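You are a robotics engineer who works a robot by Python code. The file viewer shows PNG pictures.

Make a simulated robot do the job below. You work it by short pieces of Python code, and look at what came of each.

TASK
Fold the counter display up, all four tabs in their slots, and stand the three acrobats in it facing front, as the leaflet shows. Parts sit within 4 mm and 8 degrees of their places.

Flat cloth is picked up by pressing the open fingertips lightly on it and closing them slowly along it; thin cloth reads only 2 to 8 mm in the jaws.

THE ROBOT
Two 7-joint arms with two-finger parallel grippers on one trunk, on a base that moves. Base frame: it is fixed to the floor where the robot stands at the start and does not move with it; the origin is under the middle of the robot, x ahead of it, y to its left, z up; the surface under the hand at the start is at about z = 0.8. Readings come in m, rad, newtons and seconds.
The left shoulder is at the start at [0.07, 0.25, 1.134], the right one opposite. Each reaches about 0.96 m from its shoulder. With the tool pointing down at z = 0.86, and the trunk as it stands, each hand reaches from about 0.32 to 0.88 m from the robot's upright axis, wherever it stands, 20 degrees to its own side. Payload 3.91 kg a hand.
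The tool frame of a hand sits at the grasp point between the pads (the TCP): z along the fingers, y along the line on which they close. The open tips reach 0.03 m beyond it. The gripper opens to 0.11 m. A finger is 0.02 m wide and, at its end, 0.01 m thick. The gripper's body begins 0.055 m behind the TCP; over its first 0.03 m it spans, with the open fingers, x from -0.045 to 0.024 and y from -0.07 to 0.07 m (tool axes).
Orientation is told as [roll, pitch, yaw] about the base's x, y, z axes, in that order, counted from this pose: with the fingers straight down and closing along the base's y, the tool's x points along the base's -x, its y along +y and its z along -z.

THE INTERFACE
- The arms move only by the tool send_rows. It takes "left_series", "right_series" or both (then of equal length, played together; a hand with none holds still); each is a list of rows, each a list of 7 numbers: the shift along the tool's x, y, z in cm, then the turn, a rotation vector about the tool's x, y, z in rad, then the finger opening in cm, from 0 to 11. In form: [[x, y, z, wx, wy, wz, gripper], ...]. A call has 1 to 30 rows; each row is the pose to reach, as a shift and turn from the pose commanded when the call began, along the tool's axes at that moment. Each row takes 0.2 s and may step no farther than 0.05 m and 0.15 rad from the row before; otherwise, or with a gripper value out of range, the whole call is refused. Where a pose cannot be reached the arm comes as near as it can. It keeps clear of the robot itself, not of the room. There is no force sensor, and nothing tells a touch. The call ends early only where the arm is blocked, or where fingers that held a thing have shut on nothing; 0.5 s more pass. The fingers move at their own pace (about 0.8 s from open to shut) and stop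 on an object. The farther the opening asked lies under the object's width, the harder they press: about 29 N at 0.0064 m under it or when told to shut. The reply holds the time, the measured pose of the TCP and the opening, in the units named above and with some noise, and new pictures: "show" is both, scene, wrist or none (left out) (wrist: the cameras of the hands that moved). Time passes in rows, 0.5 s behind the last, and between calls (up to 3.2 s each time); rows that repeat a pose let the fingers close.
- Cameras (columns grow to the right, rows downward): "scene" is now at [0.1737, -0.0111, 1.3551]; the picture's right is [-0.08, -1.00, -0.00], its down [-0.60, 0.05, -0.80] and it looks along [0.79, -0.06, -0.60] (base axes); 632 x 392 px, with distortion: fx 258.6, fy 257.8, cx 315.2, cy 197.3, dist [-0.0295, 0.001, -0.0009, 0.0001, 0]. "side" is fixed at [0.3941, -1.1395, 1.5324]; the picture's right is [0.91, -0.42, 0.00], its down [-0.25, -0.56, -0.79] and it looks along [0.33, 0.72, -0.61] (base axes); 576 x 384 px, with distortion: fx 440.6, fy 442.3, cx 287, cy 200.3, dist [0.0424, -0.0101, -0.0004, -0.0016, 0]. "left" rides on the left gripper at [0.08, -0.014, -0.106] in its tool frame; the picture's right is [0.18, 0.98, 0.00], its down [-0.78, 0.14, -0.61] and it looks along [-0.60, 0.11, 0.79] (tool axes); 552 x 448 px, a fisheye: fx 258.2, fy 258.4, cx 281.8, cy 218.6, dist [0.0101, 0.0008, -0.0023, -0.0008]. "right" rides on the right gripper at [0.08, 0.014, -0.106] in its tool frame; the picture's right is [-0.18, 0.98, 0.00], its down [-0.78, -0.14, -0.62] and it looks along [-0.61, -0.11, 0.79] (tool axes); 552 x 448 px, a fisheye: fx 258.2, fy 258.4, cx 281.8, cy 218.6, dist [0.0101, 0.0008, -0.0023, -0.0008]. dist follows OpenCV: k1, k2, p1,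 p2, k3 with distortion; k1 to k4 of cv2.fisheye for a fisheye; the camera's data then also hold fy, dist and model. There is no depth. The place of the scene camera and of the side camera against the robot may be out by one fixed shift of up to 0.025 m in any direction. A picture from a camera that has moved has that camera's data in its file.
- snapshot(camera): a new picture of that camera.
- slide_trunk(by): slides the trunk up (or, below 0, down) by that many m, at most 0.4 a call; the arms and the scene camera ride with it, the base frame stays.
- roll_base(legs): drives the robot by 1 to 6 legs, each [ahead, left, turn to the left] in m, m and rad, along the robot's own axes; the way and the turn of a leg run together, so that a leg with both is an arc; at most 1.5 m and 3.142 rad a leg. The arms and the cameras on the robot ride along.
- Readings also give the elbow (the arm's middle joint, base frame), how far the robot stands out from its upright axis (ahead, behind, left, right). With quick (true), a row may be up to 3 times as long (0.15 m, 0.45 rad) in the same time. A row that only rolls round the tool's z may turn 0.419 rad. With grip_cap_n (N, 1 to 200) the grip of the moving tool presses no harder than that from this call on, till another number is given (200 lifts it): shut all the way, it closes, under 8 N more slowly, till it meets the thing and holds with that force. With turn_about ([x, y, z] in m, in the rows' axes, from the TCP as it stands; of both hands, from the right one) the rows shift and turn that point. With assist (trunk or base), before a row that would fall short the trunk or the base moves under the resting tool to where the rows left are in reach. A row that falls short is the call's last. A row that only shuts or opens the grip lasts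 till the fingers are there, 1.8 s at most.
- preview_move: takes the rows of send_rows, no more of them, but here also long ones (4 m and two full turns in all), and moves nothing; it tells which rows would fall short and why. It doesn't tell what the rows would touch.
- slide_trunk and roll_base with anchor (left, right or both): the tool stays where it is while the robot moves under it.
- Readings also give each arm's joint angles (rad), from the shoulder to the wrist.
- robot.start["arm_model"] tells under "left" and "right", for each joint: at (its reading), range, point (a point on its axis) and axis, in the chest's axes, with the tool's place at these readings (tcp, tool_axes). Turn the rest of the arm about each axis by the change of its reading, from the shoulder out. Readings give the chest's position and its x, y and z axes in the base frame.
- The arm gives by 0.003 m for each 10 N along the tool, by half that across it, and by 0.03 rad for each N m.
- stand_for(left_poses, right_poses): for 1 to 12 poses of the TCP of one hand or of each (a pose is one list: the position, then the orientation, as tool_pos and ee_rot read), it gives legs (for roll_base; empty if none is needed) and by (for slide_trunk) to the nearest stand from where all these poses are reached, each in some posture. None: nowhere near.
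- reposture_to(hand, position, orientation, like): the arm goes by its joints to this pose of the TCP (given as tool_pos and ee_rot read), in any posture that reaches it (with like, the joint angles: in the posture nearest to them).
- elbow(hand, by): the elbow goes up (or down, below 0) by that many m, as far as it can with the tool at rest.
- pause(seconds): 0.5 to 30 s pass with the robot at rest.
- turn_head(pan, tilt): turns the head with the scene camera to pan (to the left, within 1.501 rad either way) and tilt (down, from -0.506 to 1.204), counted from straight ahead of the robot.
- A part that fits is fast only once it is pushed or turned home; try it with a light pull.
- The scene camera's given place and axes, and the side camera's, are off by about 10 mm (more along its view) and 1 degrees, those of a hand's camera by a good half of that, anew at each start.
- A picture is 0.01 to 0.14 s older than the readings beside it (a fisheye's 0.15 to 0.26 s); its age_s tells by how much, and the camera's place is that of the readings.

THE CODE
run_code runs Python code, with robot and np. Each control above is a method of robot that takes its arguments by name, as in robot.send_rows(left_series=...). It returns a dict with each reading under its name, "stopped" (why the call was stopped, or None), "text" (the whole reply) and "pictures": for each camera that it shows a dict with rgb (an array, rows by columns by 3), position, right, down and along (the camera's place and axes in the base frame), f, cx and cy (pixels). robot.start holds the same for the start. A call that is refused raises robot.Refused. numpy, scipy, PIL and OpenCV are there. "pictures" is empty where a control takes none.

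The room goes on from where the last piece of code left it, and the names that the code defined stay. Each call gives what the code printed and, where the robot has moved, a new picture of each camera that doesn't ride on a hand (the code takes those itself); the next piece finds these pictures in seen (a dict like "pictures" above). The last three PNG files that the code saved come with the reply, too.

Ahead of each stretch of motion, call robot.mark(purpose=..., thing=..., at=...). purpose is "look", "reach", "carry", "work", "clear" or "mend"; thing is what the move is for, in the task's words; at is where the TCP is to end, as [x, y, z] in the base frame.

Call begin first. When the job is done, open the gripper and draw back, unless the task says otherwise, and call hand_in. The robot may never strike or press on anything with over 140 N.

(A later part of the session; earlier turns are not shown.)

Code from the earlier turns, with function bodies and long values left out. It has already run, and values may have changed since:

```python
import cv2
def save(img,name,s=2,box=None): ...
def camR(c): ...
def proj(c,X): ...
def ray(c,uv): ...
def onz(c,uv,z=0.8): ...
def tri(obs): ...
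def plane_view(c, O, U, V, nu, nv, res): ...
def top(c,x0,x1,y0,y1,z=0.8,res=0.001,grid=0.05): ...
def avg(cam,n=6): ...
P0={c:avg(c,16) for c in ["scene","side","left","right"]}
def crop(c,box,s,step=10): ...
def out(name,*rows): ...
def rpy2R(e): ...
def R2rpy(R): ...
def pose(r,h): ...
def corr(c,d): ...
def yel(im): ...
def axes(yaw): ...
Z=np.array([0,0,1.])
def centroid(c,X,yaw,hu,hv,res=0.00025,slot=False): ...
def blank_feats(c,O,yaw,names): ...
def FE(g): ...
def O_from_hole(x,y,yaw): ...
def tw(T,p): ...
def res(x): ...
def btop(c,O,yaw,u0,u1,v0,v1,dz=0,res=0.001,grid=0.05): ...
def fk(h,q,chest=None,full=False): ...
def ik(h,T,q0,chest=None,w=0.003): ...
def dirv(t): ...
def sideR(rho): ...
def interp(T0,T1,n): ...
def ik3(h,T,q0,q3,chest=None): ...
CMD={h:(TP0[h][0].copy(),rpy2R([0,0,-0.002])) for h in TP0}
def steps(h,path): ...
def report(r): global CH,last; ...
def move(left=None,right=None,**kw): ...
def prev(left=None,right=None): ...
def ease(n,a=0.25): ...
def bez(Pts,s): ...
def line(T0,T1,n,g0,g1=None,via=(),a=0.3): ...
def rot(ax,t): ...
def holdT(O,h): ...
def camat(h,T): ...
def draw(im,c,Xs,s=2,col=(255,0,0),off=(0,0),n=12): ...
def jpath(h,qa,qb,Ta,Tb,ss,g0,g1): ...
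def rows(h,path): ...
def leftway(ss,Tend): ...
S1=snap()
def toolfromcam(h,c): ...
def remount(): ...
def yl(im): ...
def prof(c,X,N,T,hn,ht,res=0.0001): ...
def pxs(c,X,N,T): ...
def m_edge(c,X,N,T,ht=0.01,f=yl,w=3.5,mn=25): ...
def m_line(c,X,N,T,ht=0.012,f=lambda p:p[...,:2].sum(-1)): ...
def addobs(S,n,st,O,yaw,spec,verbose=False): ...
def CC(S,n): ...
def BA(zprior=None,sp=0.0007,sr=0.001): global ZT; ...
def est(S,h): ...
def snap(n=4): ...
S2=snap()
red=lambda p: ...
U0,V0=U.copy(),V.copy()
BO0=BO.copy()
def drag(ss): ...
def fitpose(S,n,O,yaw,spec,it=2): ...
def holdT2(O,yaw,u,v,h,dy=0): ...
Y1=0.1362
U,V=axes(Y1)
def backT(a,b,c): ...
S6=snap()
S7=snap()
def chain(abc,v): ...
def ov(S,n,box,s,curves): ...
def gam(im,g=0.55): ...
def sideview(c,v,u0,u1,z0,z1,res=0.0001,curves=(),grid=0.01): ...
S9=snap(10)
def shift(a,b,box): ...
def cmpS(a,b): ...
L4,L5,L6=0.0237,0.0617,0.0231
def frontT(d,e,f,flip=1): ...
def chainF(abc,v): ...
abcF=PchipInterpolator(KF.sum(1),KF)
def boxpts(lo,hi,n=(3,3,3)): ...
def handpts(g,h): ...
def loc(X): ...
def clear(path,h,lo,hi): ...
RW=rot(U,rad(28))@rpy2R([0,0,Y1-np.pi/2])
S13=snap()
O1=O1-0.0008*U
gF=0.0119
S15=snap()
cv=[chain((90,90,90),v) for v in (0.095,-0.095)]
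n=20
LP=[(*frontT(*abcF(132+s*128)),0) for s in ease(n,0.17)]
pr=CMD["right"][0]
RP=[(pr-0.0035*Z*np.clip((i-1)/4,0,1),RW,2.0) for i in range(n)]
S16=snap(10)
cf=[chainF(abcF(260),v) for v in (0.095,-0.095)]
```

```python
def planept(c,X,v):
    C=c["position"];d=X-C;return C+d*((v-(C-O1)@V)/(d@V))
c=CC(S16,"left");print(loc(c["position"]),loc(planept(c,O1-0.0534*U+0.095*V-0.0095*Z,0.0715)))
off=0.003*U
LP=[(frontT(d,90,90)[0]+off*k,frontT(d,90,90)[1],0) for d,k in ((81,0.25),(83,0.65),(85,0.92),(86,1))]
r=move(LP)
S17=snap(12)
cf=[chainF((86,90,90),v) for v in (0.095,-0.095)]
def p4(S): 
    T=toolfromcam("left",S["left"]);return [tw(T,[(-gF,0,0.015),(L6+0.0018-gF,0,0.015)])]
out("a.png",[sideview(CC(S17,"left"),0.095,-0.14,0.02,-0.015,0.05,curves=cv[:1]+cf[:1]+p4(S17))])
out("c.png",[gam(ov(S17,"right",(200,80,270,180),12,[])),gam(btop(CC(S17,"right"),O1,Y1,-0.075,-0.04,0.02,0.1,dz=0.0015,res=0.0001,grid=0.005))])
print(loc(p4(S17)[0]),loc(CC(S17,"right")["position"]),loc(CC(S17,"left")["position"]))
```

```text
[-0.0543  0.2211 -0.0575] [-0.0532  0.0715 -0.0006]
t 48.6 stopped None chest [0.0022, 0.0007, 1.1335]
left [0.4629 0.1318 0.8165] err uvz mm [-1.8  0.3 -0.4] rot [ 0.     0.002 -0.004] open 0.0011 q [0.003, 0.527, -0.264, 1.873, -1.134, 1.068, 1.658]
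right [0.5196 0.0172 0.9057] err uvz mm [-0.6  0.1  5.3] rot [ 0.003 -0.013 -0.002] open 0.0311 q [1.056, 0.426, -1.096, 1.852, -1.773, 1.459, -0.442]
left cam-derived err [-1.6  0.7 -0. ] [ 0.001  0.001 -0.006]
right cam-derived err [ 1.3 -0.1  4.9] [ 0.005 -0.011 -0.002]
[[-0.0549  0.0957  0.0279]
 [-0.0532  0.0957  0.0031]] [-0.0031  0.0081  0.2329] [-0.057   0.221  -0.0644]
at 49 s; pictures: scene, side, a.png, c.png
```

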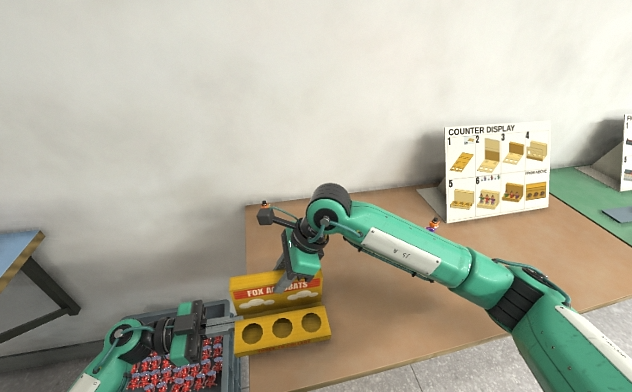

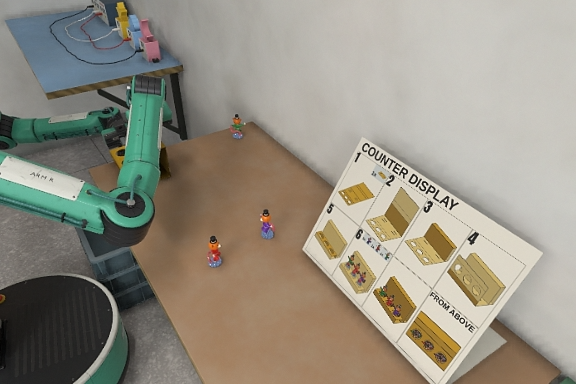

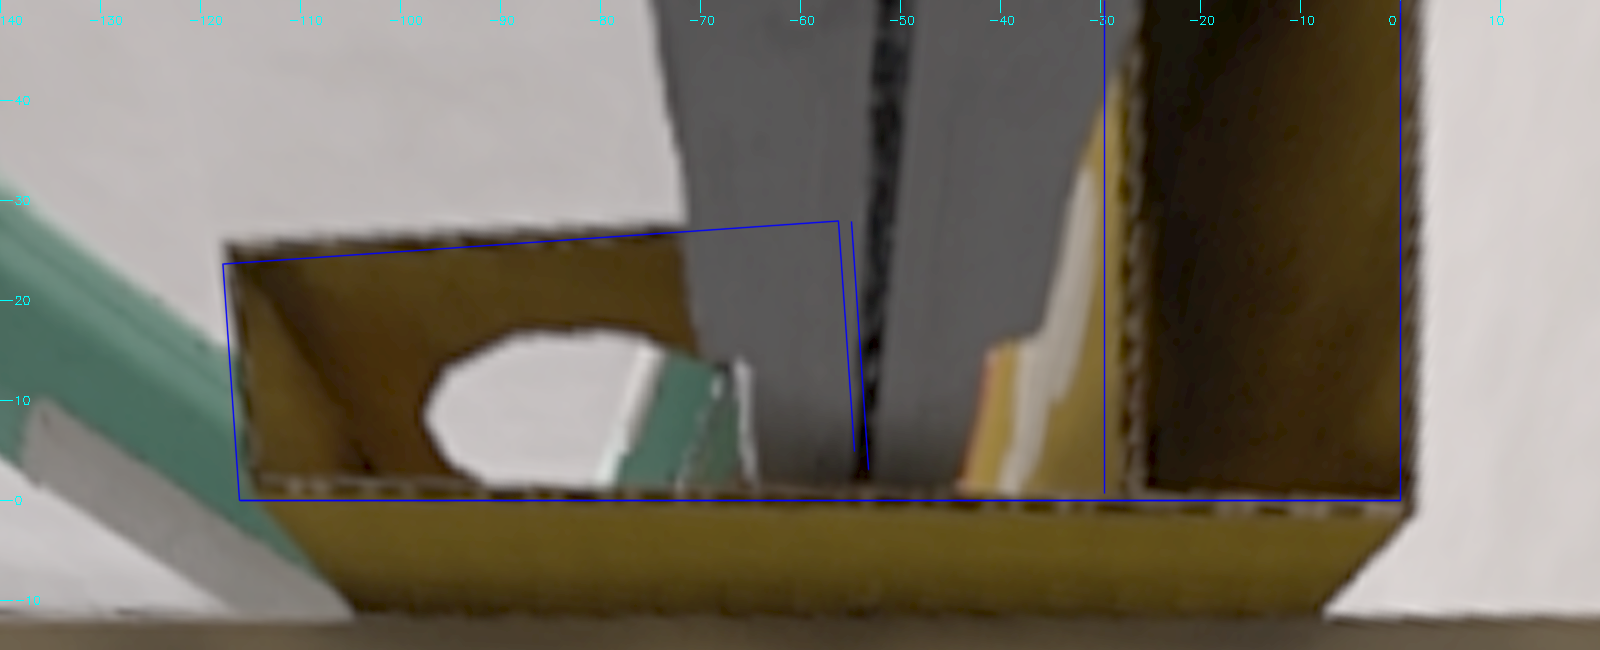

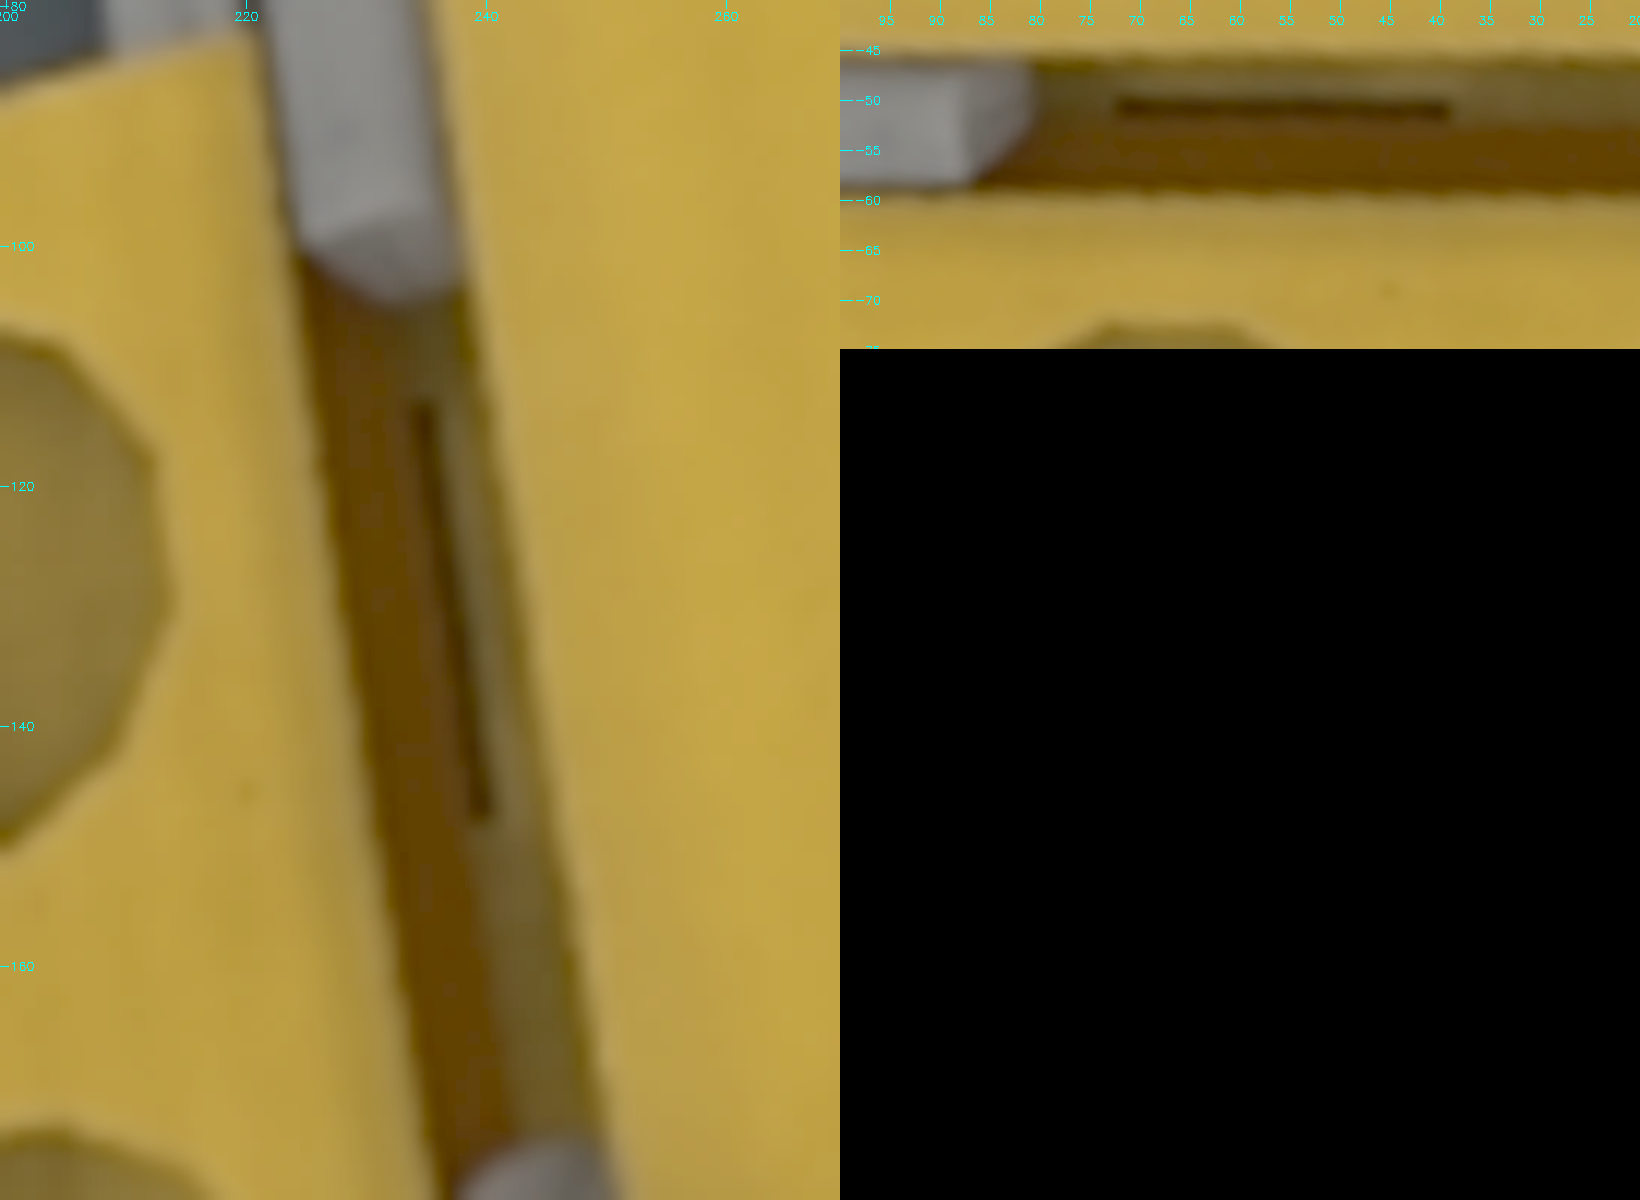

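```python
off=0.0037*U
LP=[(frontT(d,90,90)[0]+off,rot(Z,0.002)@frontT(d,90,90)[1],0) for d in (86.5,87.5,88.5,89.5,90)]
Tf=LP[-1];LP+=[(Tf[0]-d*Z,Tf[1],0) for d in (0.001,0.002)]
r=move(LP)
S18=snap(12)
cf=[chainF((90,90,90),v) for v in (0.095,-0.095)]
def showF(S):
    out("a.png",[sideview(CC(S,"left"),0.095,-0.14,0.02,-0.015,0.05,curves=cv[:1]+cf[:1])],[sideview(CC(S,"left"),0.095,-0.14,0.02,-0.015,0.05)])
    out("c.png",[gam(ov(S,"right",(200,80,270,180),10,[])),gam(btop(CC(S,"right"),O1,Y1,-0.075,-0.04,0.02,0.1,dz=0.0015,res=0.0001,grid=0.005))])
    print(loc(p4(S)[0]))
showF(S18)
```

```text
t 50.1 stopped None chest [0.0018, 0.0006, 1.1336]
left [0.4655 0.1308 0.8134] err uvz mm [-1.  -1.1  2.8] rot [ 0.     0.002 -0.004] open 0.0011 q [0.01, 0.532, -0.276, 1.859, -1.122, 1.063, 1.71]
right [0.519  0.0171 0.9056] err uvz mm [-1.2  0.1  5.2] rot [ 0.004 -0.015 -0.001] open 0.031 q [1.054, 0.428, -1.098, 1.854, -1.775, 1.457, -0.443]
left cam-derived err [-1.3  0.   2.3] [-0.001  0.    -0.007]
right cam-derived err [ 0.1 -0.9  5.3] [ 0.005 -0.015 -0.001]
[[-0.0521  0.095   0.0241]
 [-0.0521  0.095  -0.0008]]
at 50 s; pictures: scene, side, a.png, c.png
```

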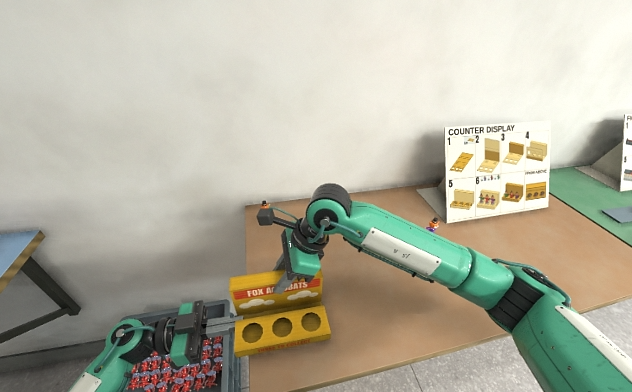

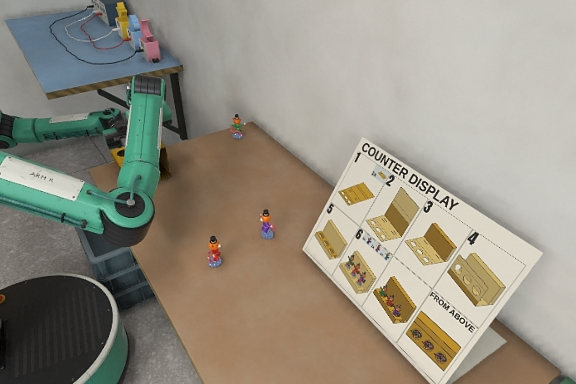

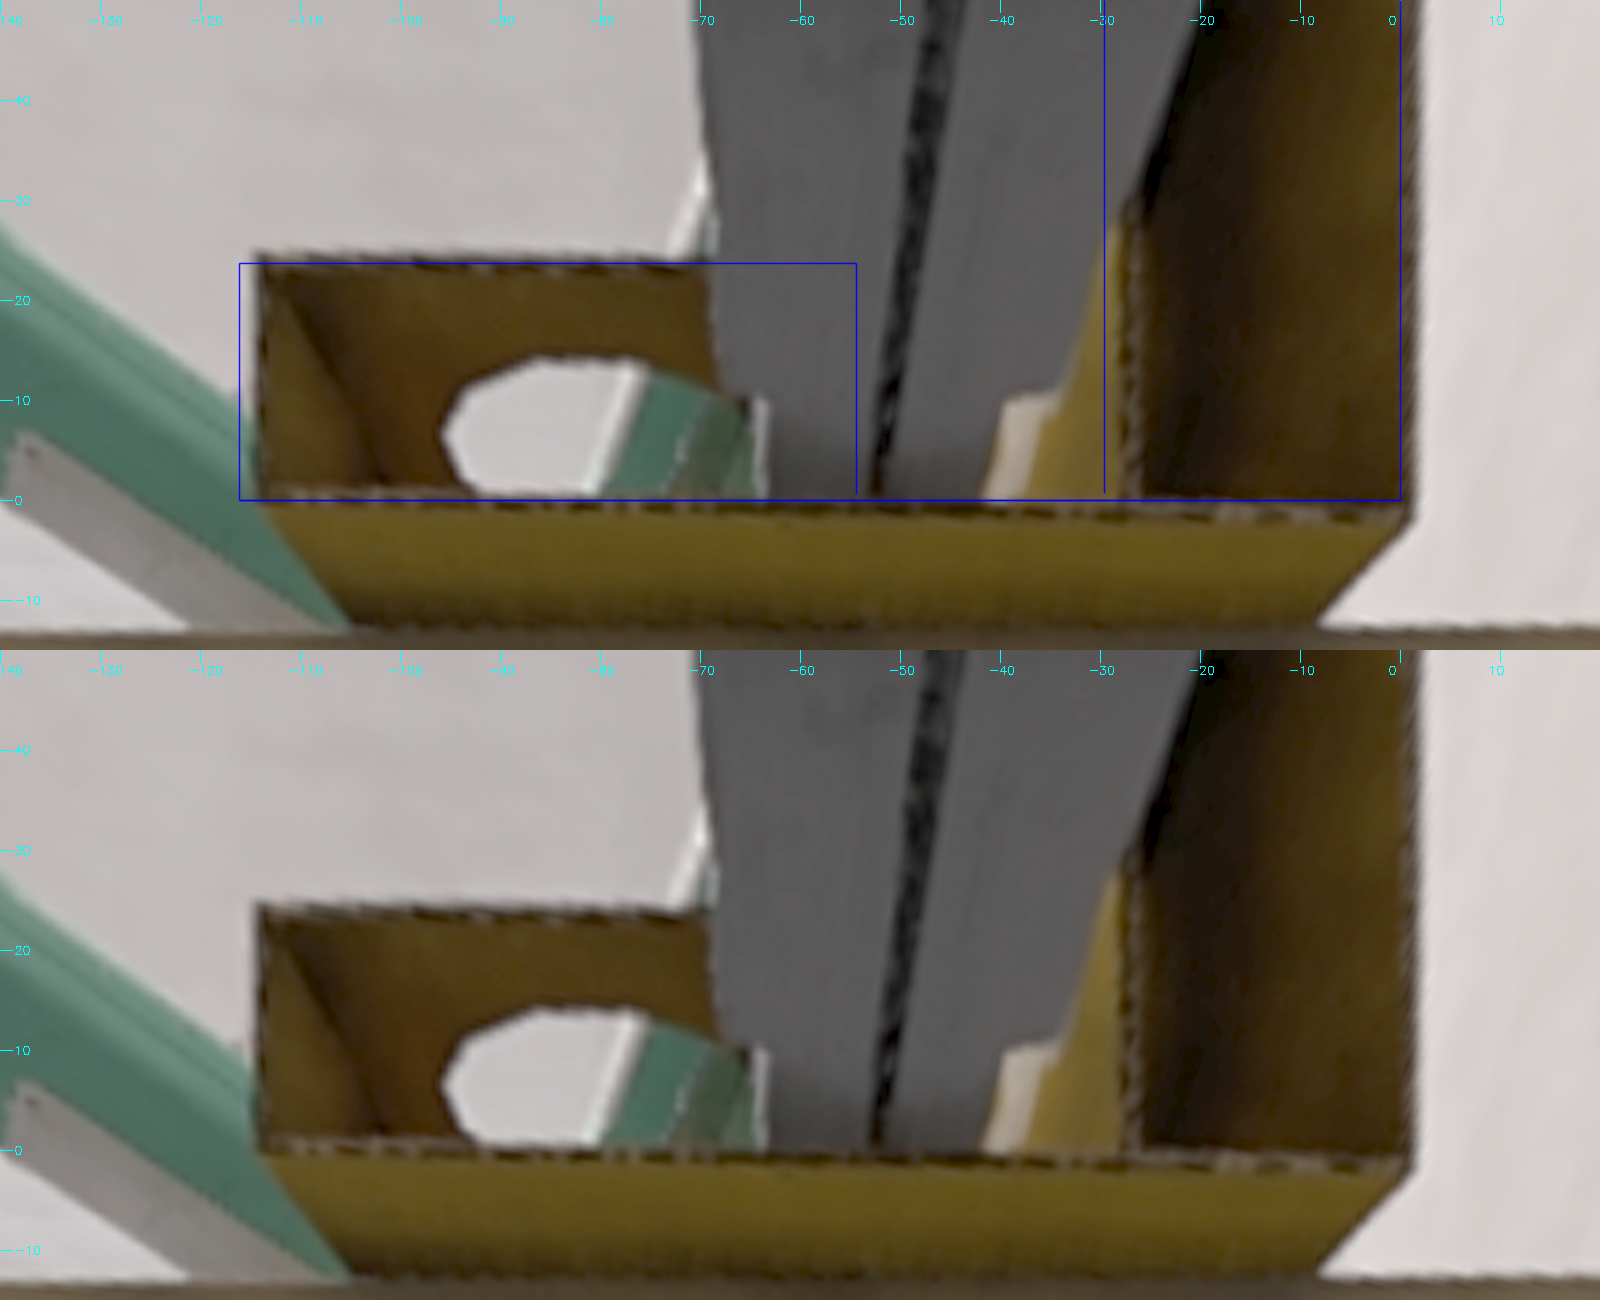

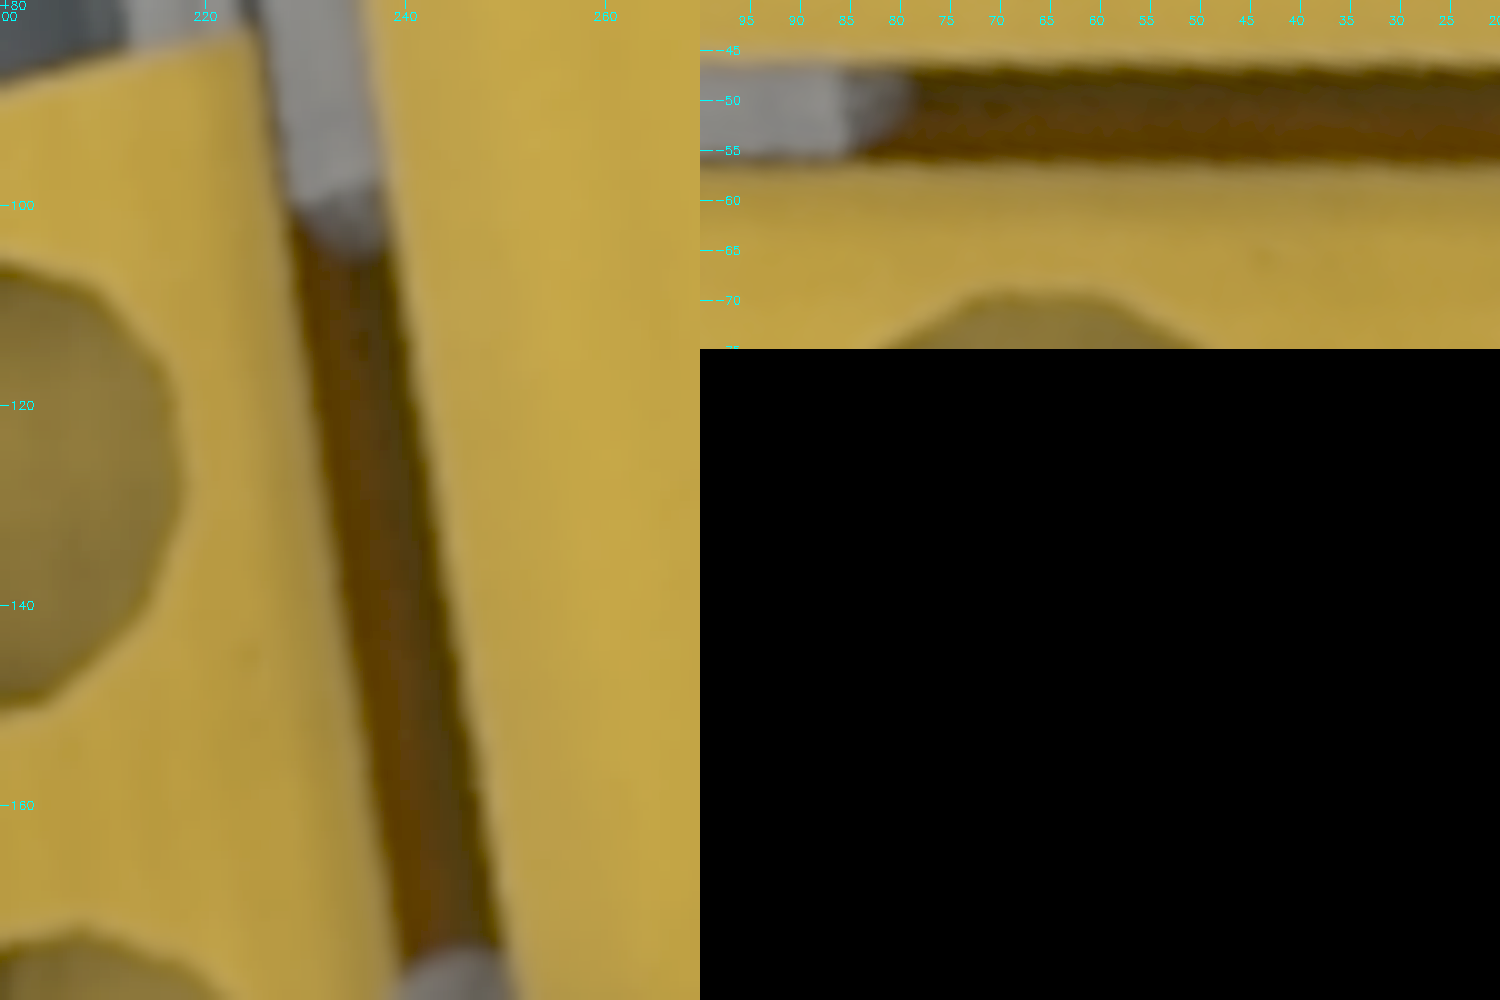

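```python
p,R=CMD["left"];pr=CMD["right"][0]
LP=[(p+d*Z,R,0) for d in (-0.0004,-0.0008,-0.0008,0.001,0.003,0.0042)]
RP=[(pr-0.0015*U*k+0.0025*Z*w,RW,2.0) for k,w in zip((0.5,1,1,1,1,1),(0,0,0,0.5,1,1))]
robot.mark(purpose="work",thing="counter display, front tabs",at=list(LP[-1][0]))
r=move(LP,RP)
S19=snap(12);showF(S19)
for nm,b in dict(baseL=(185,152,255,168),baseM=(280,150,305,166),baseR=(335,152,378,168),table=(200,135,300,150),deck=(185,195,240,212)).items():
    print(nm,shift(S18["left"],S19["left"],b))
```

```text
t 51.5 stopped None chest [0.0035, 0.0009, 1.1342]
left [0.4661 0.1318 0.8132] err uvz mm [-0.3 -0.2 -1.6] rot [ 0.001  0.004 -0.006] open 0.0011 q [0.012, 0.534, -0.278, 1.861, -1.121, 1.063, 1.714]
right [0.5191 0.0168 0.9056] err uvz mm [ 0.3 -0.2  2.7] rot [ 0.004 -0.013 -0.008] open 0.031 q [1.054, 0.429, -1.096, 1.862, -1.778, 1.457, -0.433]
left cam-derived err [ 0.6  0.3 -2.2] [ 0.001  0.004 -0.009]
right cam-derived err [ 3.2 -0.8  3.7] [ 0.004 -0.013 -0.007]
[[-0.0502  0.0953  0.0237]
 [-0.0503  0.0953 -0.0012]]
baseL [-0.33  0.53]
baseM [1.09 1.68]
baseR [-1.4   1.37]
table [0.17 0.41]
deck [-0.82  0.09]
at 51 s; pictures: scene, side, a.png, c.png
```

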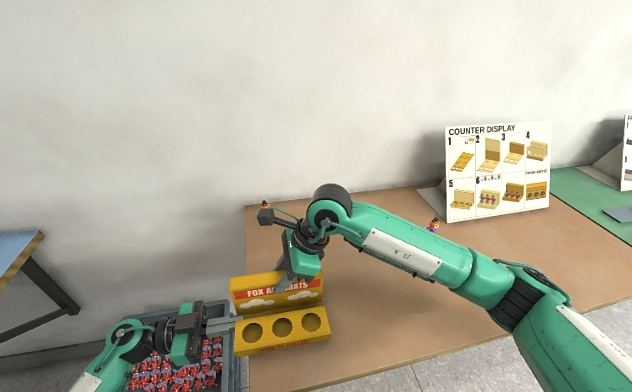

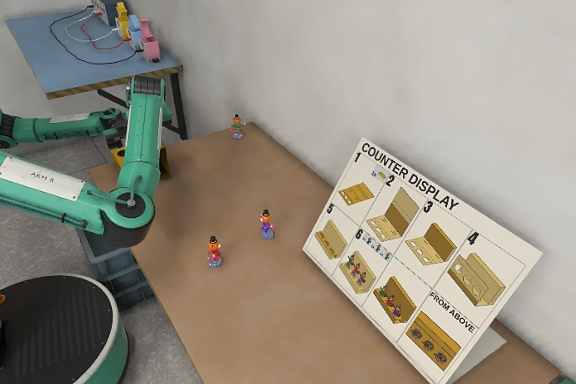

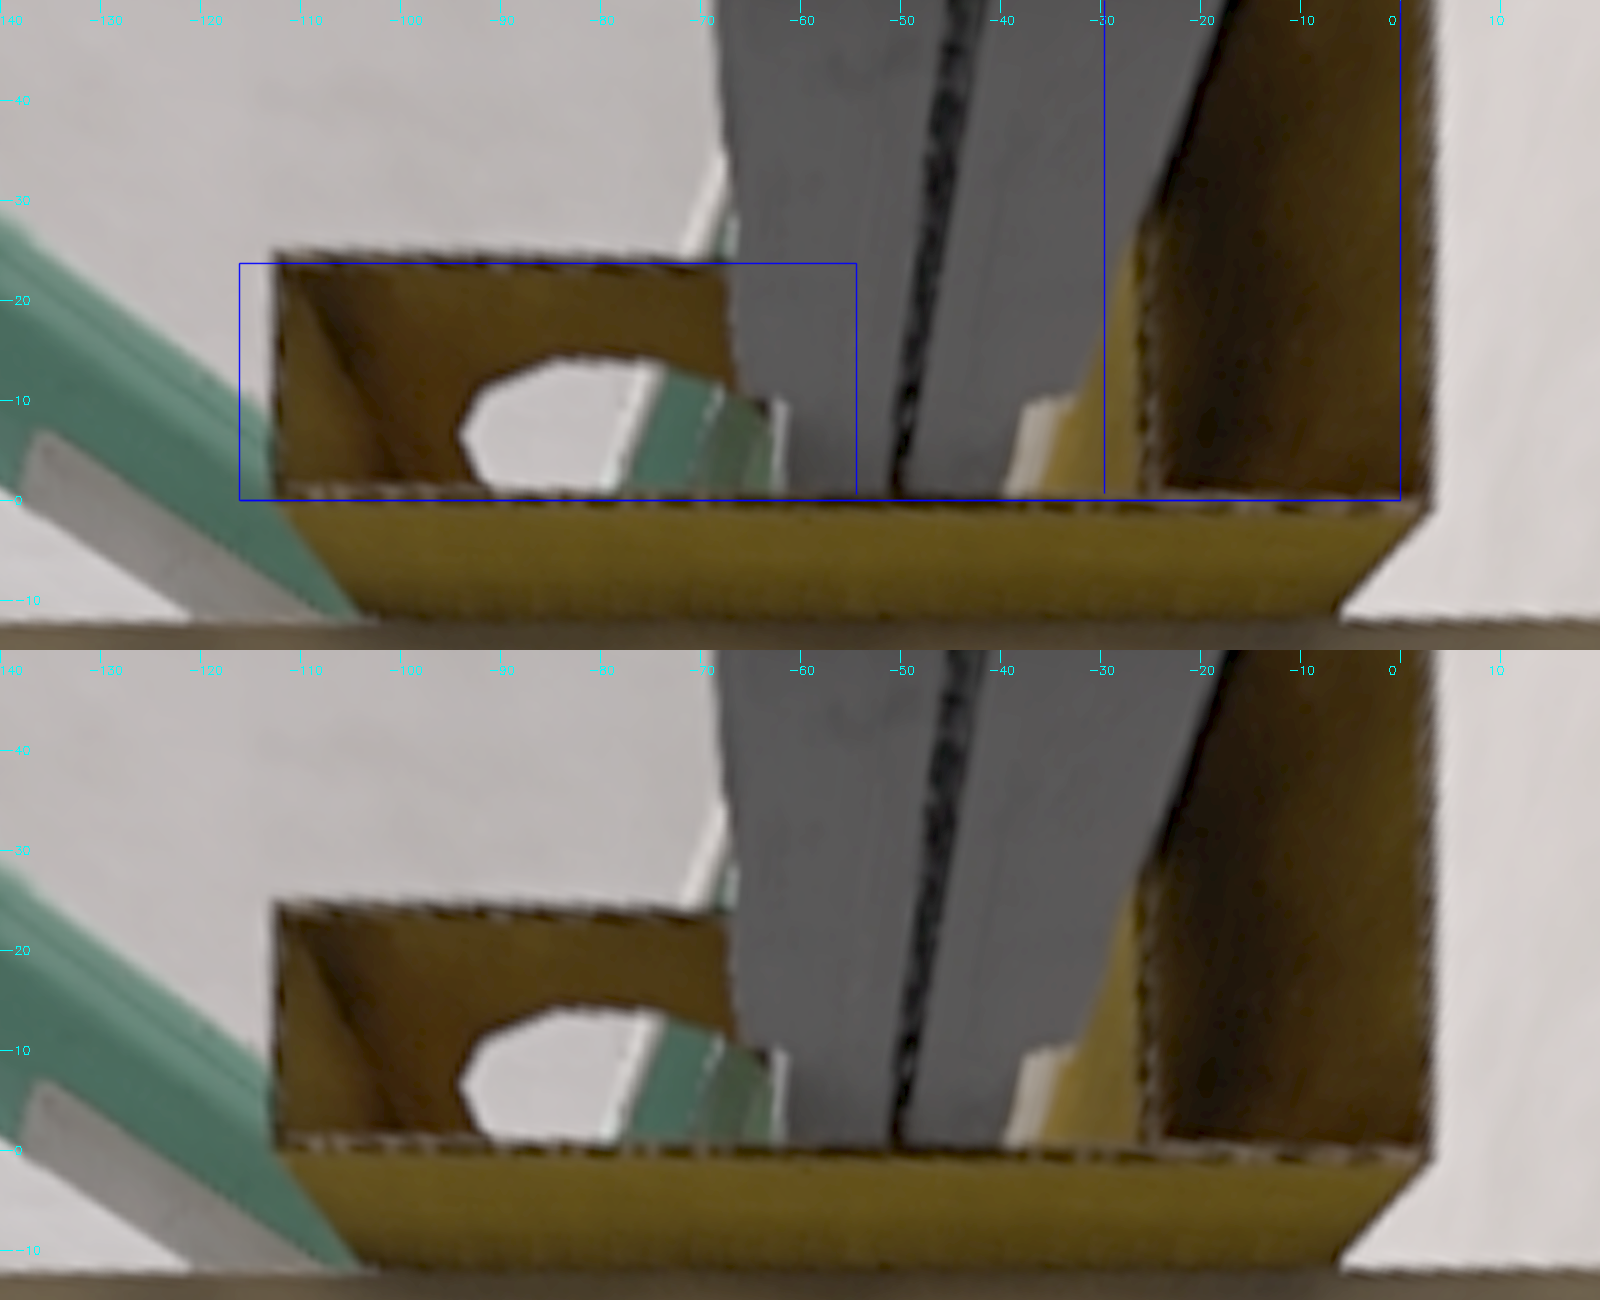

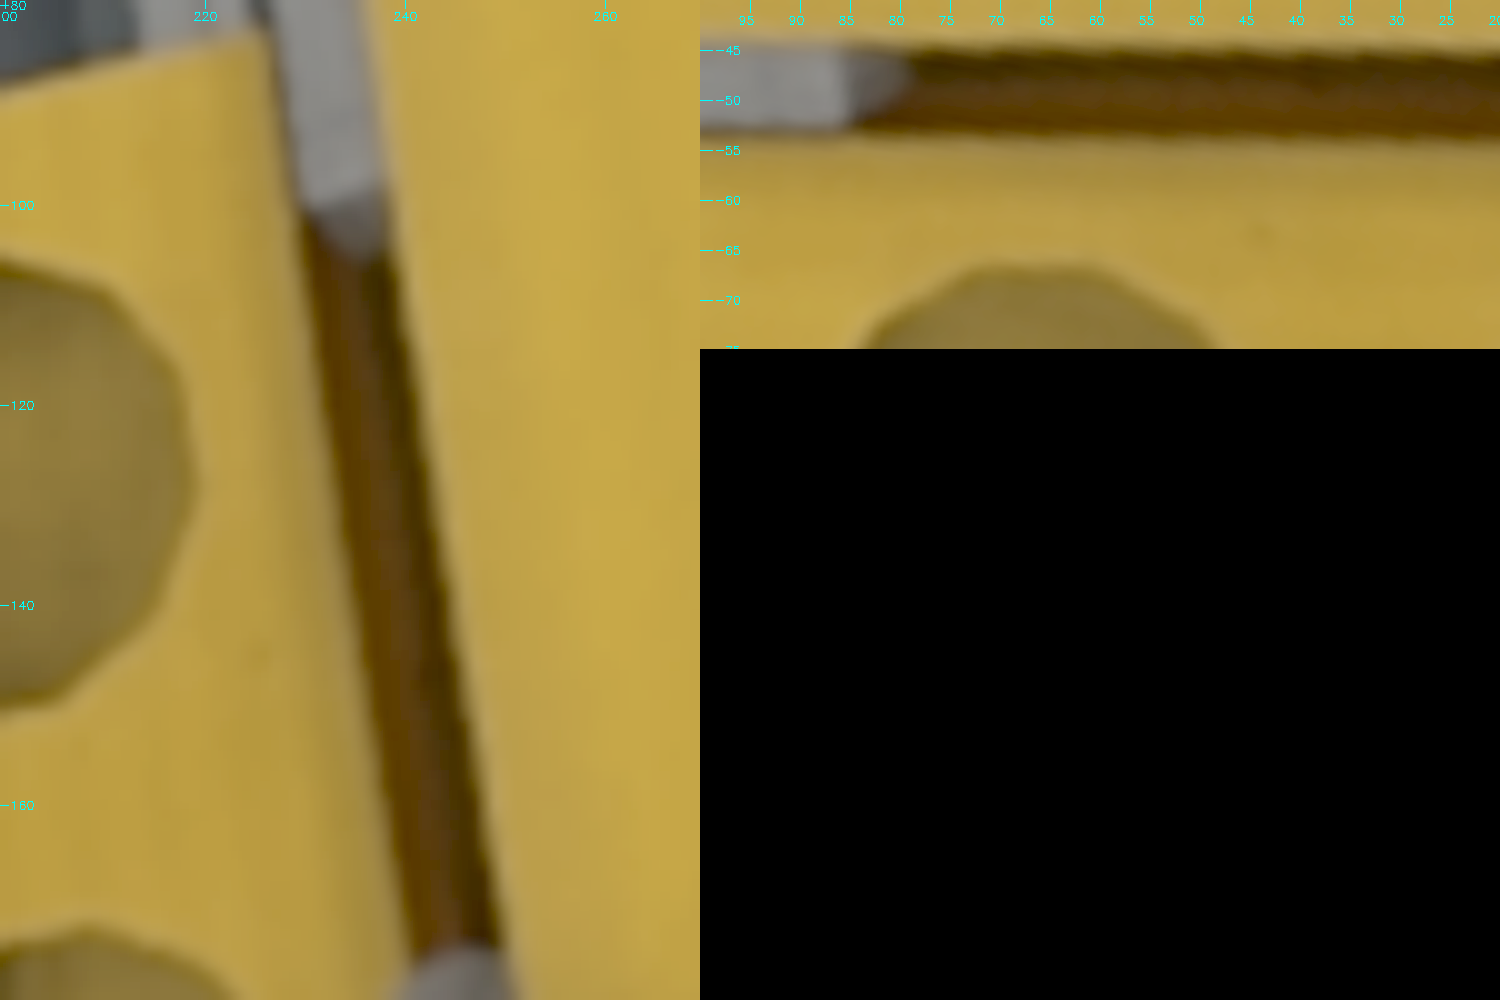

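```python
p,R=CMD["left"];pn=p-0.0013*Z
LP=[(pn,R,0),(pn,R,1.2)]+line((pn,R),(pn+0.03*V,R),4,1.2,a=0.4)
robot.mark(purpose="clear",thing="counter display, front shelf",at=list(LP[-1][0]))
r=move(LP)
S20=snap(12);showF(S20)
out("b.png",[crop(S20["scene"],(200,250,350,370),8)])
```

```text
t 53.1 stopped None chest [0.0033, 0.0006, 1.1342]
left [0.4617 0.1602 0.815 ] err uvz mm [-0.8 -1.4  1.5] rot [0.002 0.007 0.001] open 0.0117 q [-0.024, 0.562, -0.218, 1.861, -1.082, 1.101, 1.695]
right [0.5192 0.0176 0.9058] err uvz mm [0.5 0.6 2.9] rot [ 0.003 -0.014  0.003] open 0.031 q [1.054, 0.429, -1.096, 1.861, -1.773, 1.457, -0.44]
left cam-derived err [-0.5 -0.9  1.1] [0.001 0.002 0.001]
right cam-derived err [1.7 0.  2.5] [ 0.006 -0.013  0.001]
[[-0.0512  0.1241  0.0257]
 [-0.0512  0.1241  0.0008]]
at 53 s; pictures: scene, side, a.png, c.png, b.png
```

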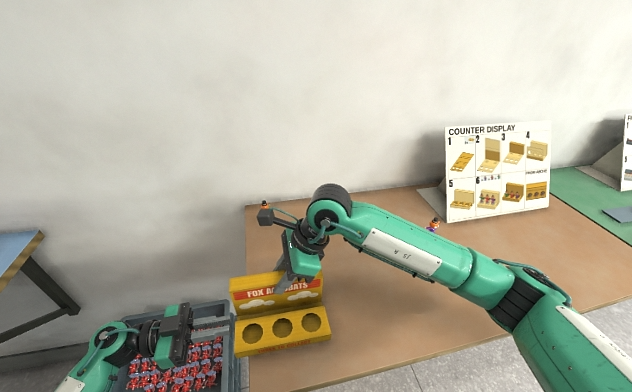

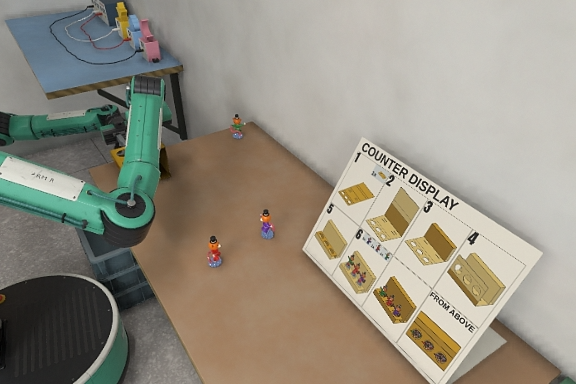

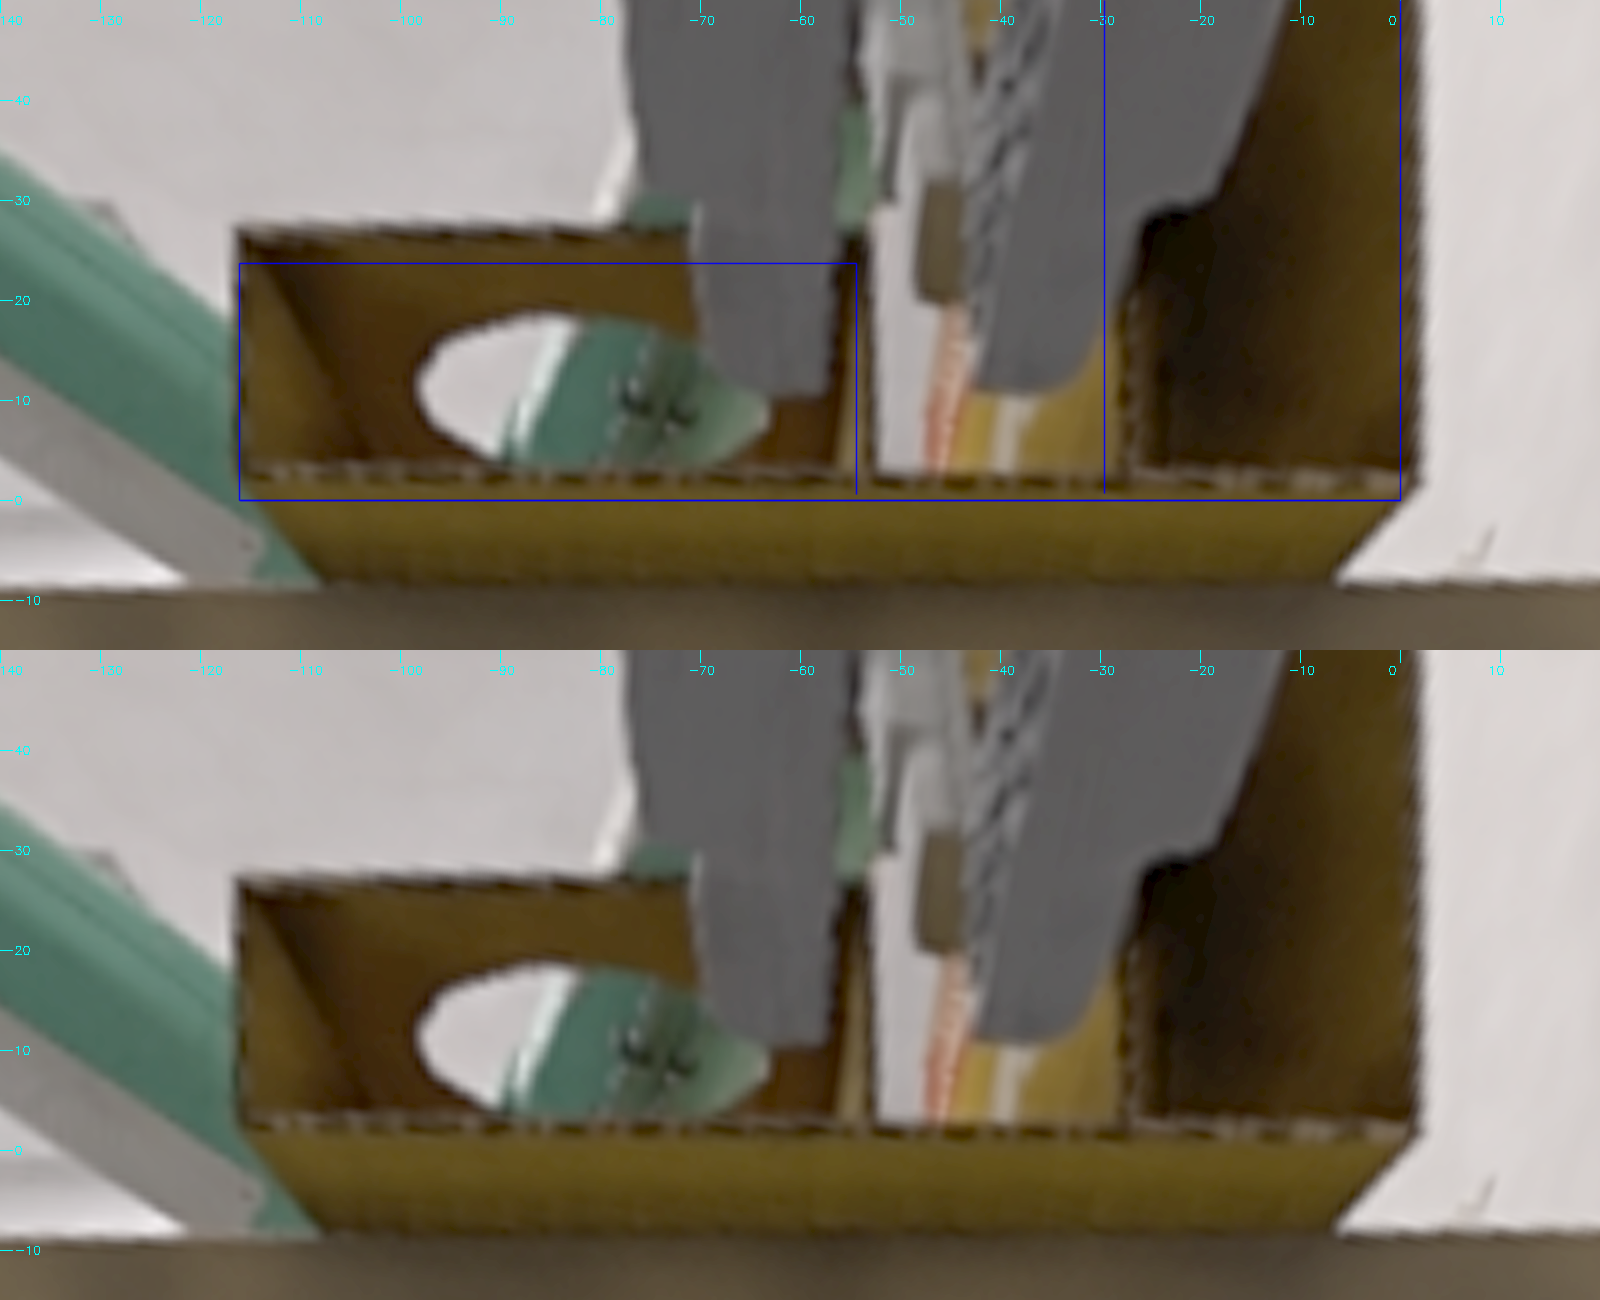

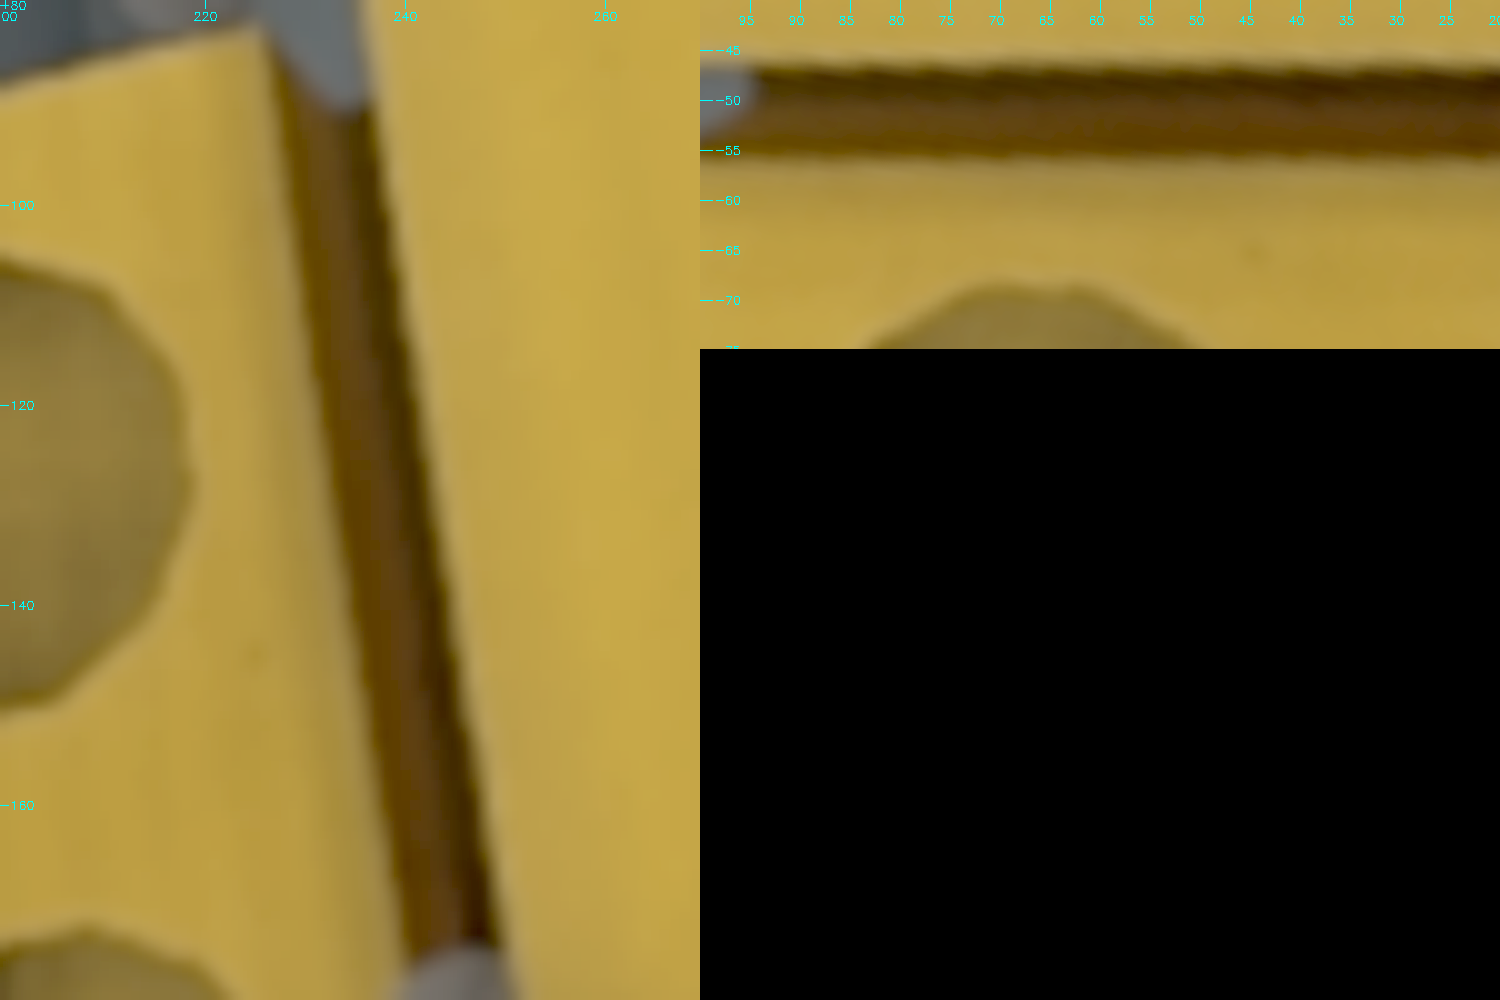

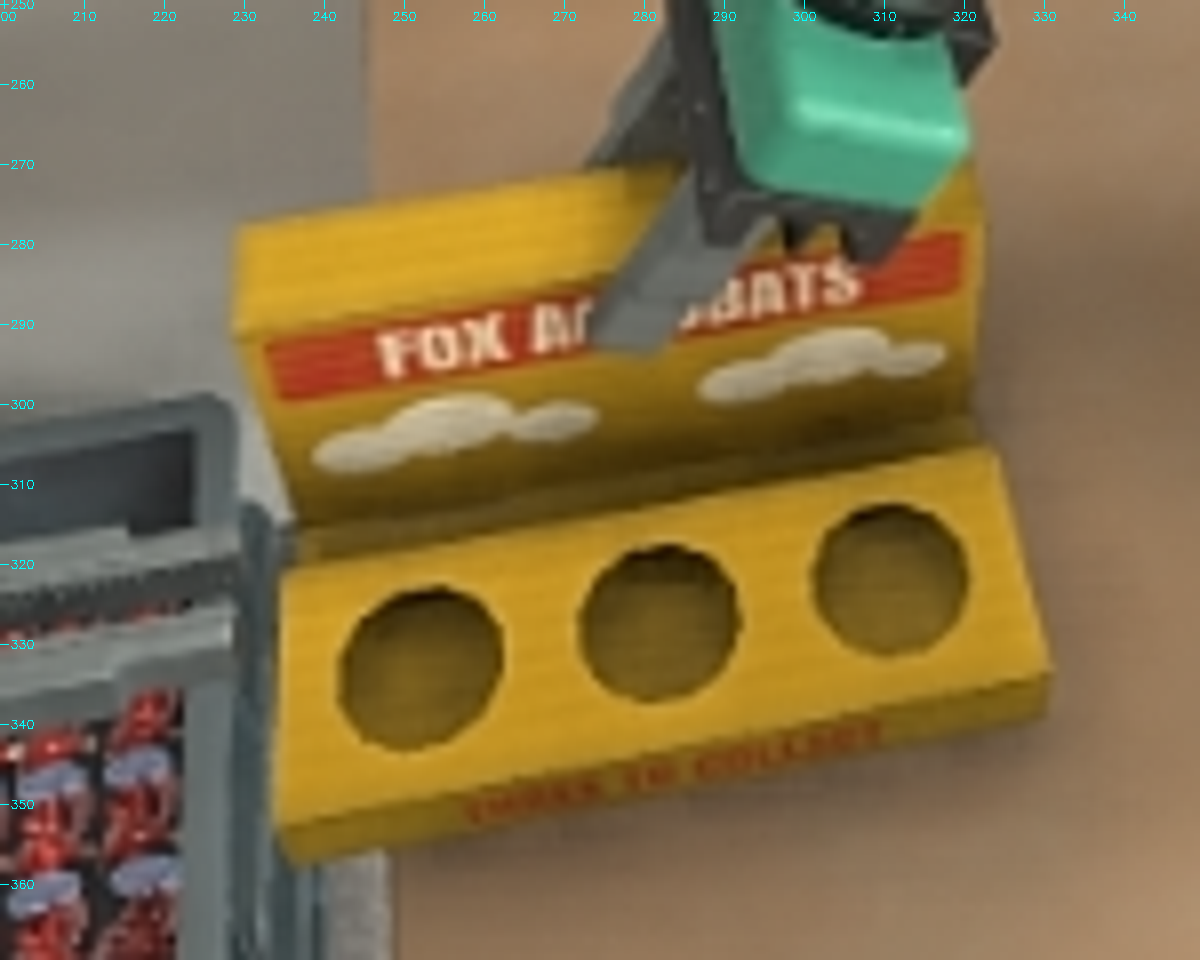

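```python
def fview(c,X,hw=0.04,z0=-0.02,z1=0.085,res=0.0002):
    d=X+0.035*Z-c["position"];d/=np.linalg.norm(d);rt=np.cross(d,Z);rt/=np.linalg.norm(rt);up=np.cross(rt,d)
    O=X+0.035*Z-hw*rt+(z1-0.035)*up
    im=gam(plane_view(c,O,rt,-up,int(2*hw/res),int((z1-z0)/res),res),0.75).copy()
    cv2.putText(im,"az %.0f el %.0f"%(np.degrees(np.arctan2(-d[1],-d[0])),np.degrees(np.arcsin(-d[2]))),(5,15),0,0.5,(0,255,255))
    return im,(c,O,rt,-up,res)
AP={"purple":BO0+0.076*U0-0.190*V0,"red":BO0-0.074*U0-0.208*V0,"green":BO0+0.227*U0+0.280*V0}
for k in AP: AP[k][2]=0.8
hat={"purple":tri([(CC(P0,"scene"),(435.3,218.4)),(CC(P0,"side"),(265.3,210.4)),(CC(P0,"right"),(283.8,259.8))]),
"red":tri([(CC(P0,"scene"),(475.6,257.6)),(CC(P0,"side"),(212.3,237.3)),(CC(P0,"right"),(241.8,197.6))]),
"green":tri([(CC(P0,"side"),(236.1,114.4)),(CC(P0,"right"),(493.5,252.2)),(CC(S7,"scene"),(263.8,201.4))])}
print(hat,AP)
VW=[fview(CC(S,n),AP[k]) for k,S,n in [("red",P0,"right"),("red",S1,"right"),("red",S2,"right"),("red",P0,"left"),("purple",P0,"right"),("purple",P0,"left"),("purple",S13,"side"),("purple",S9,"left"),("green",S6,"left"),("green",S13,"right"),("green",S16,"left"),("green",P0,"right")]]
out("a.png",[v[0] for v in VW[:4]],[v[0] for v in VW[4:8]],[v[0] for v in VW[8:]])
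out("b.png",[crop(S7["scene"],(470,170,555,215),18)],[np.ascontiguousarray(crop(S1["right"],(20,275,125,355),10)[::-1,::-1])])
```

```text
{'purple': (array([ 0.7029, -0.4071,  0.8759]), [array([0. , 0.2]), array([-0. ,  0.1]), array([0.1, 0.4])]), 'red': (array([ 0.5608, -0.4445,  0.8755]), [array([0.1, 0. ]), array([0., 0.]), array([ 0.1, -0. ])]), 'green': (array([0.8034, 0.0801, 0.8762]), [array([-0.2,  0.4]), array([0.1, 0.2]), array([-0.1, -0.2])])} {'purple': array([ 0.7055, -0.4066,  0.8   ]), 'red': array([ 0.5586, -0.4422,  0.8   ]), 'green': array([0.7999, 0.078 , 0.8   ])}
at 53 s; pictures: a.png, b.png
```

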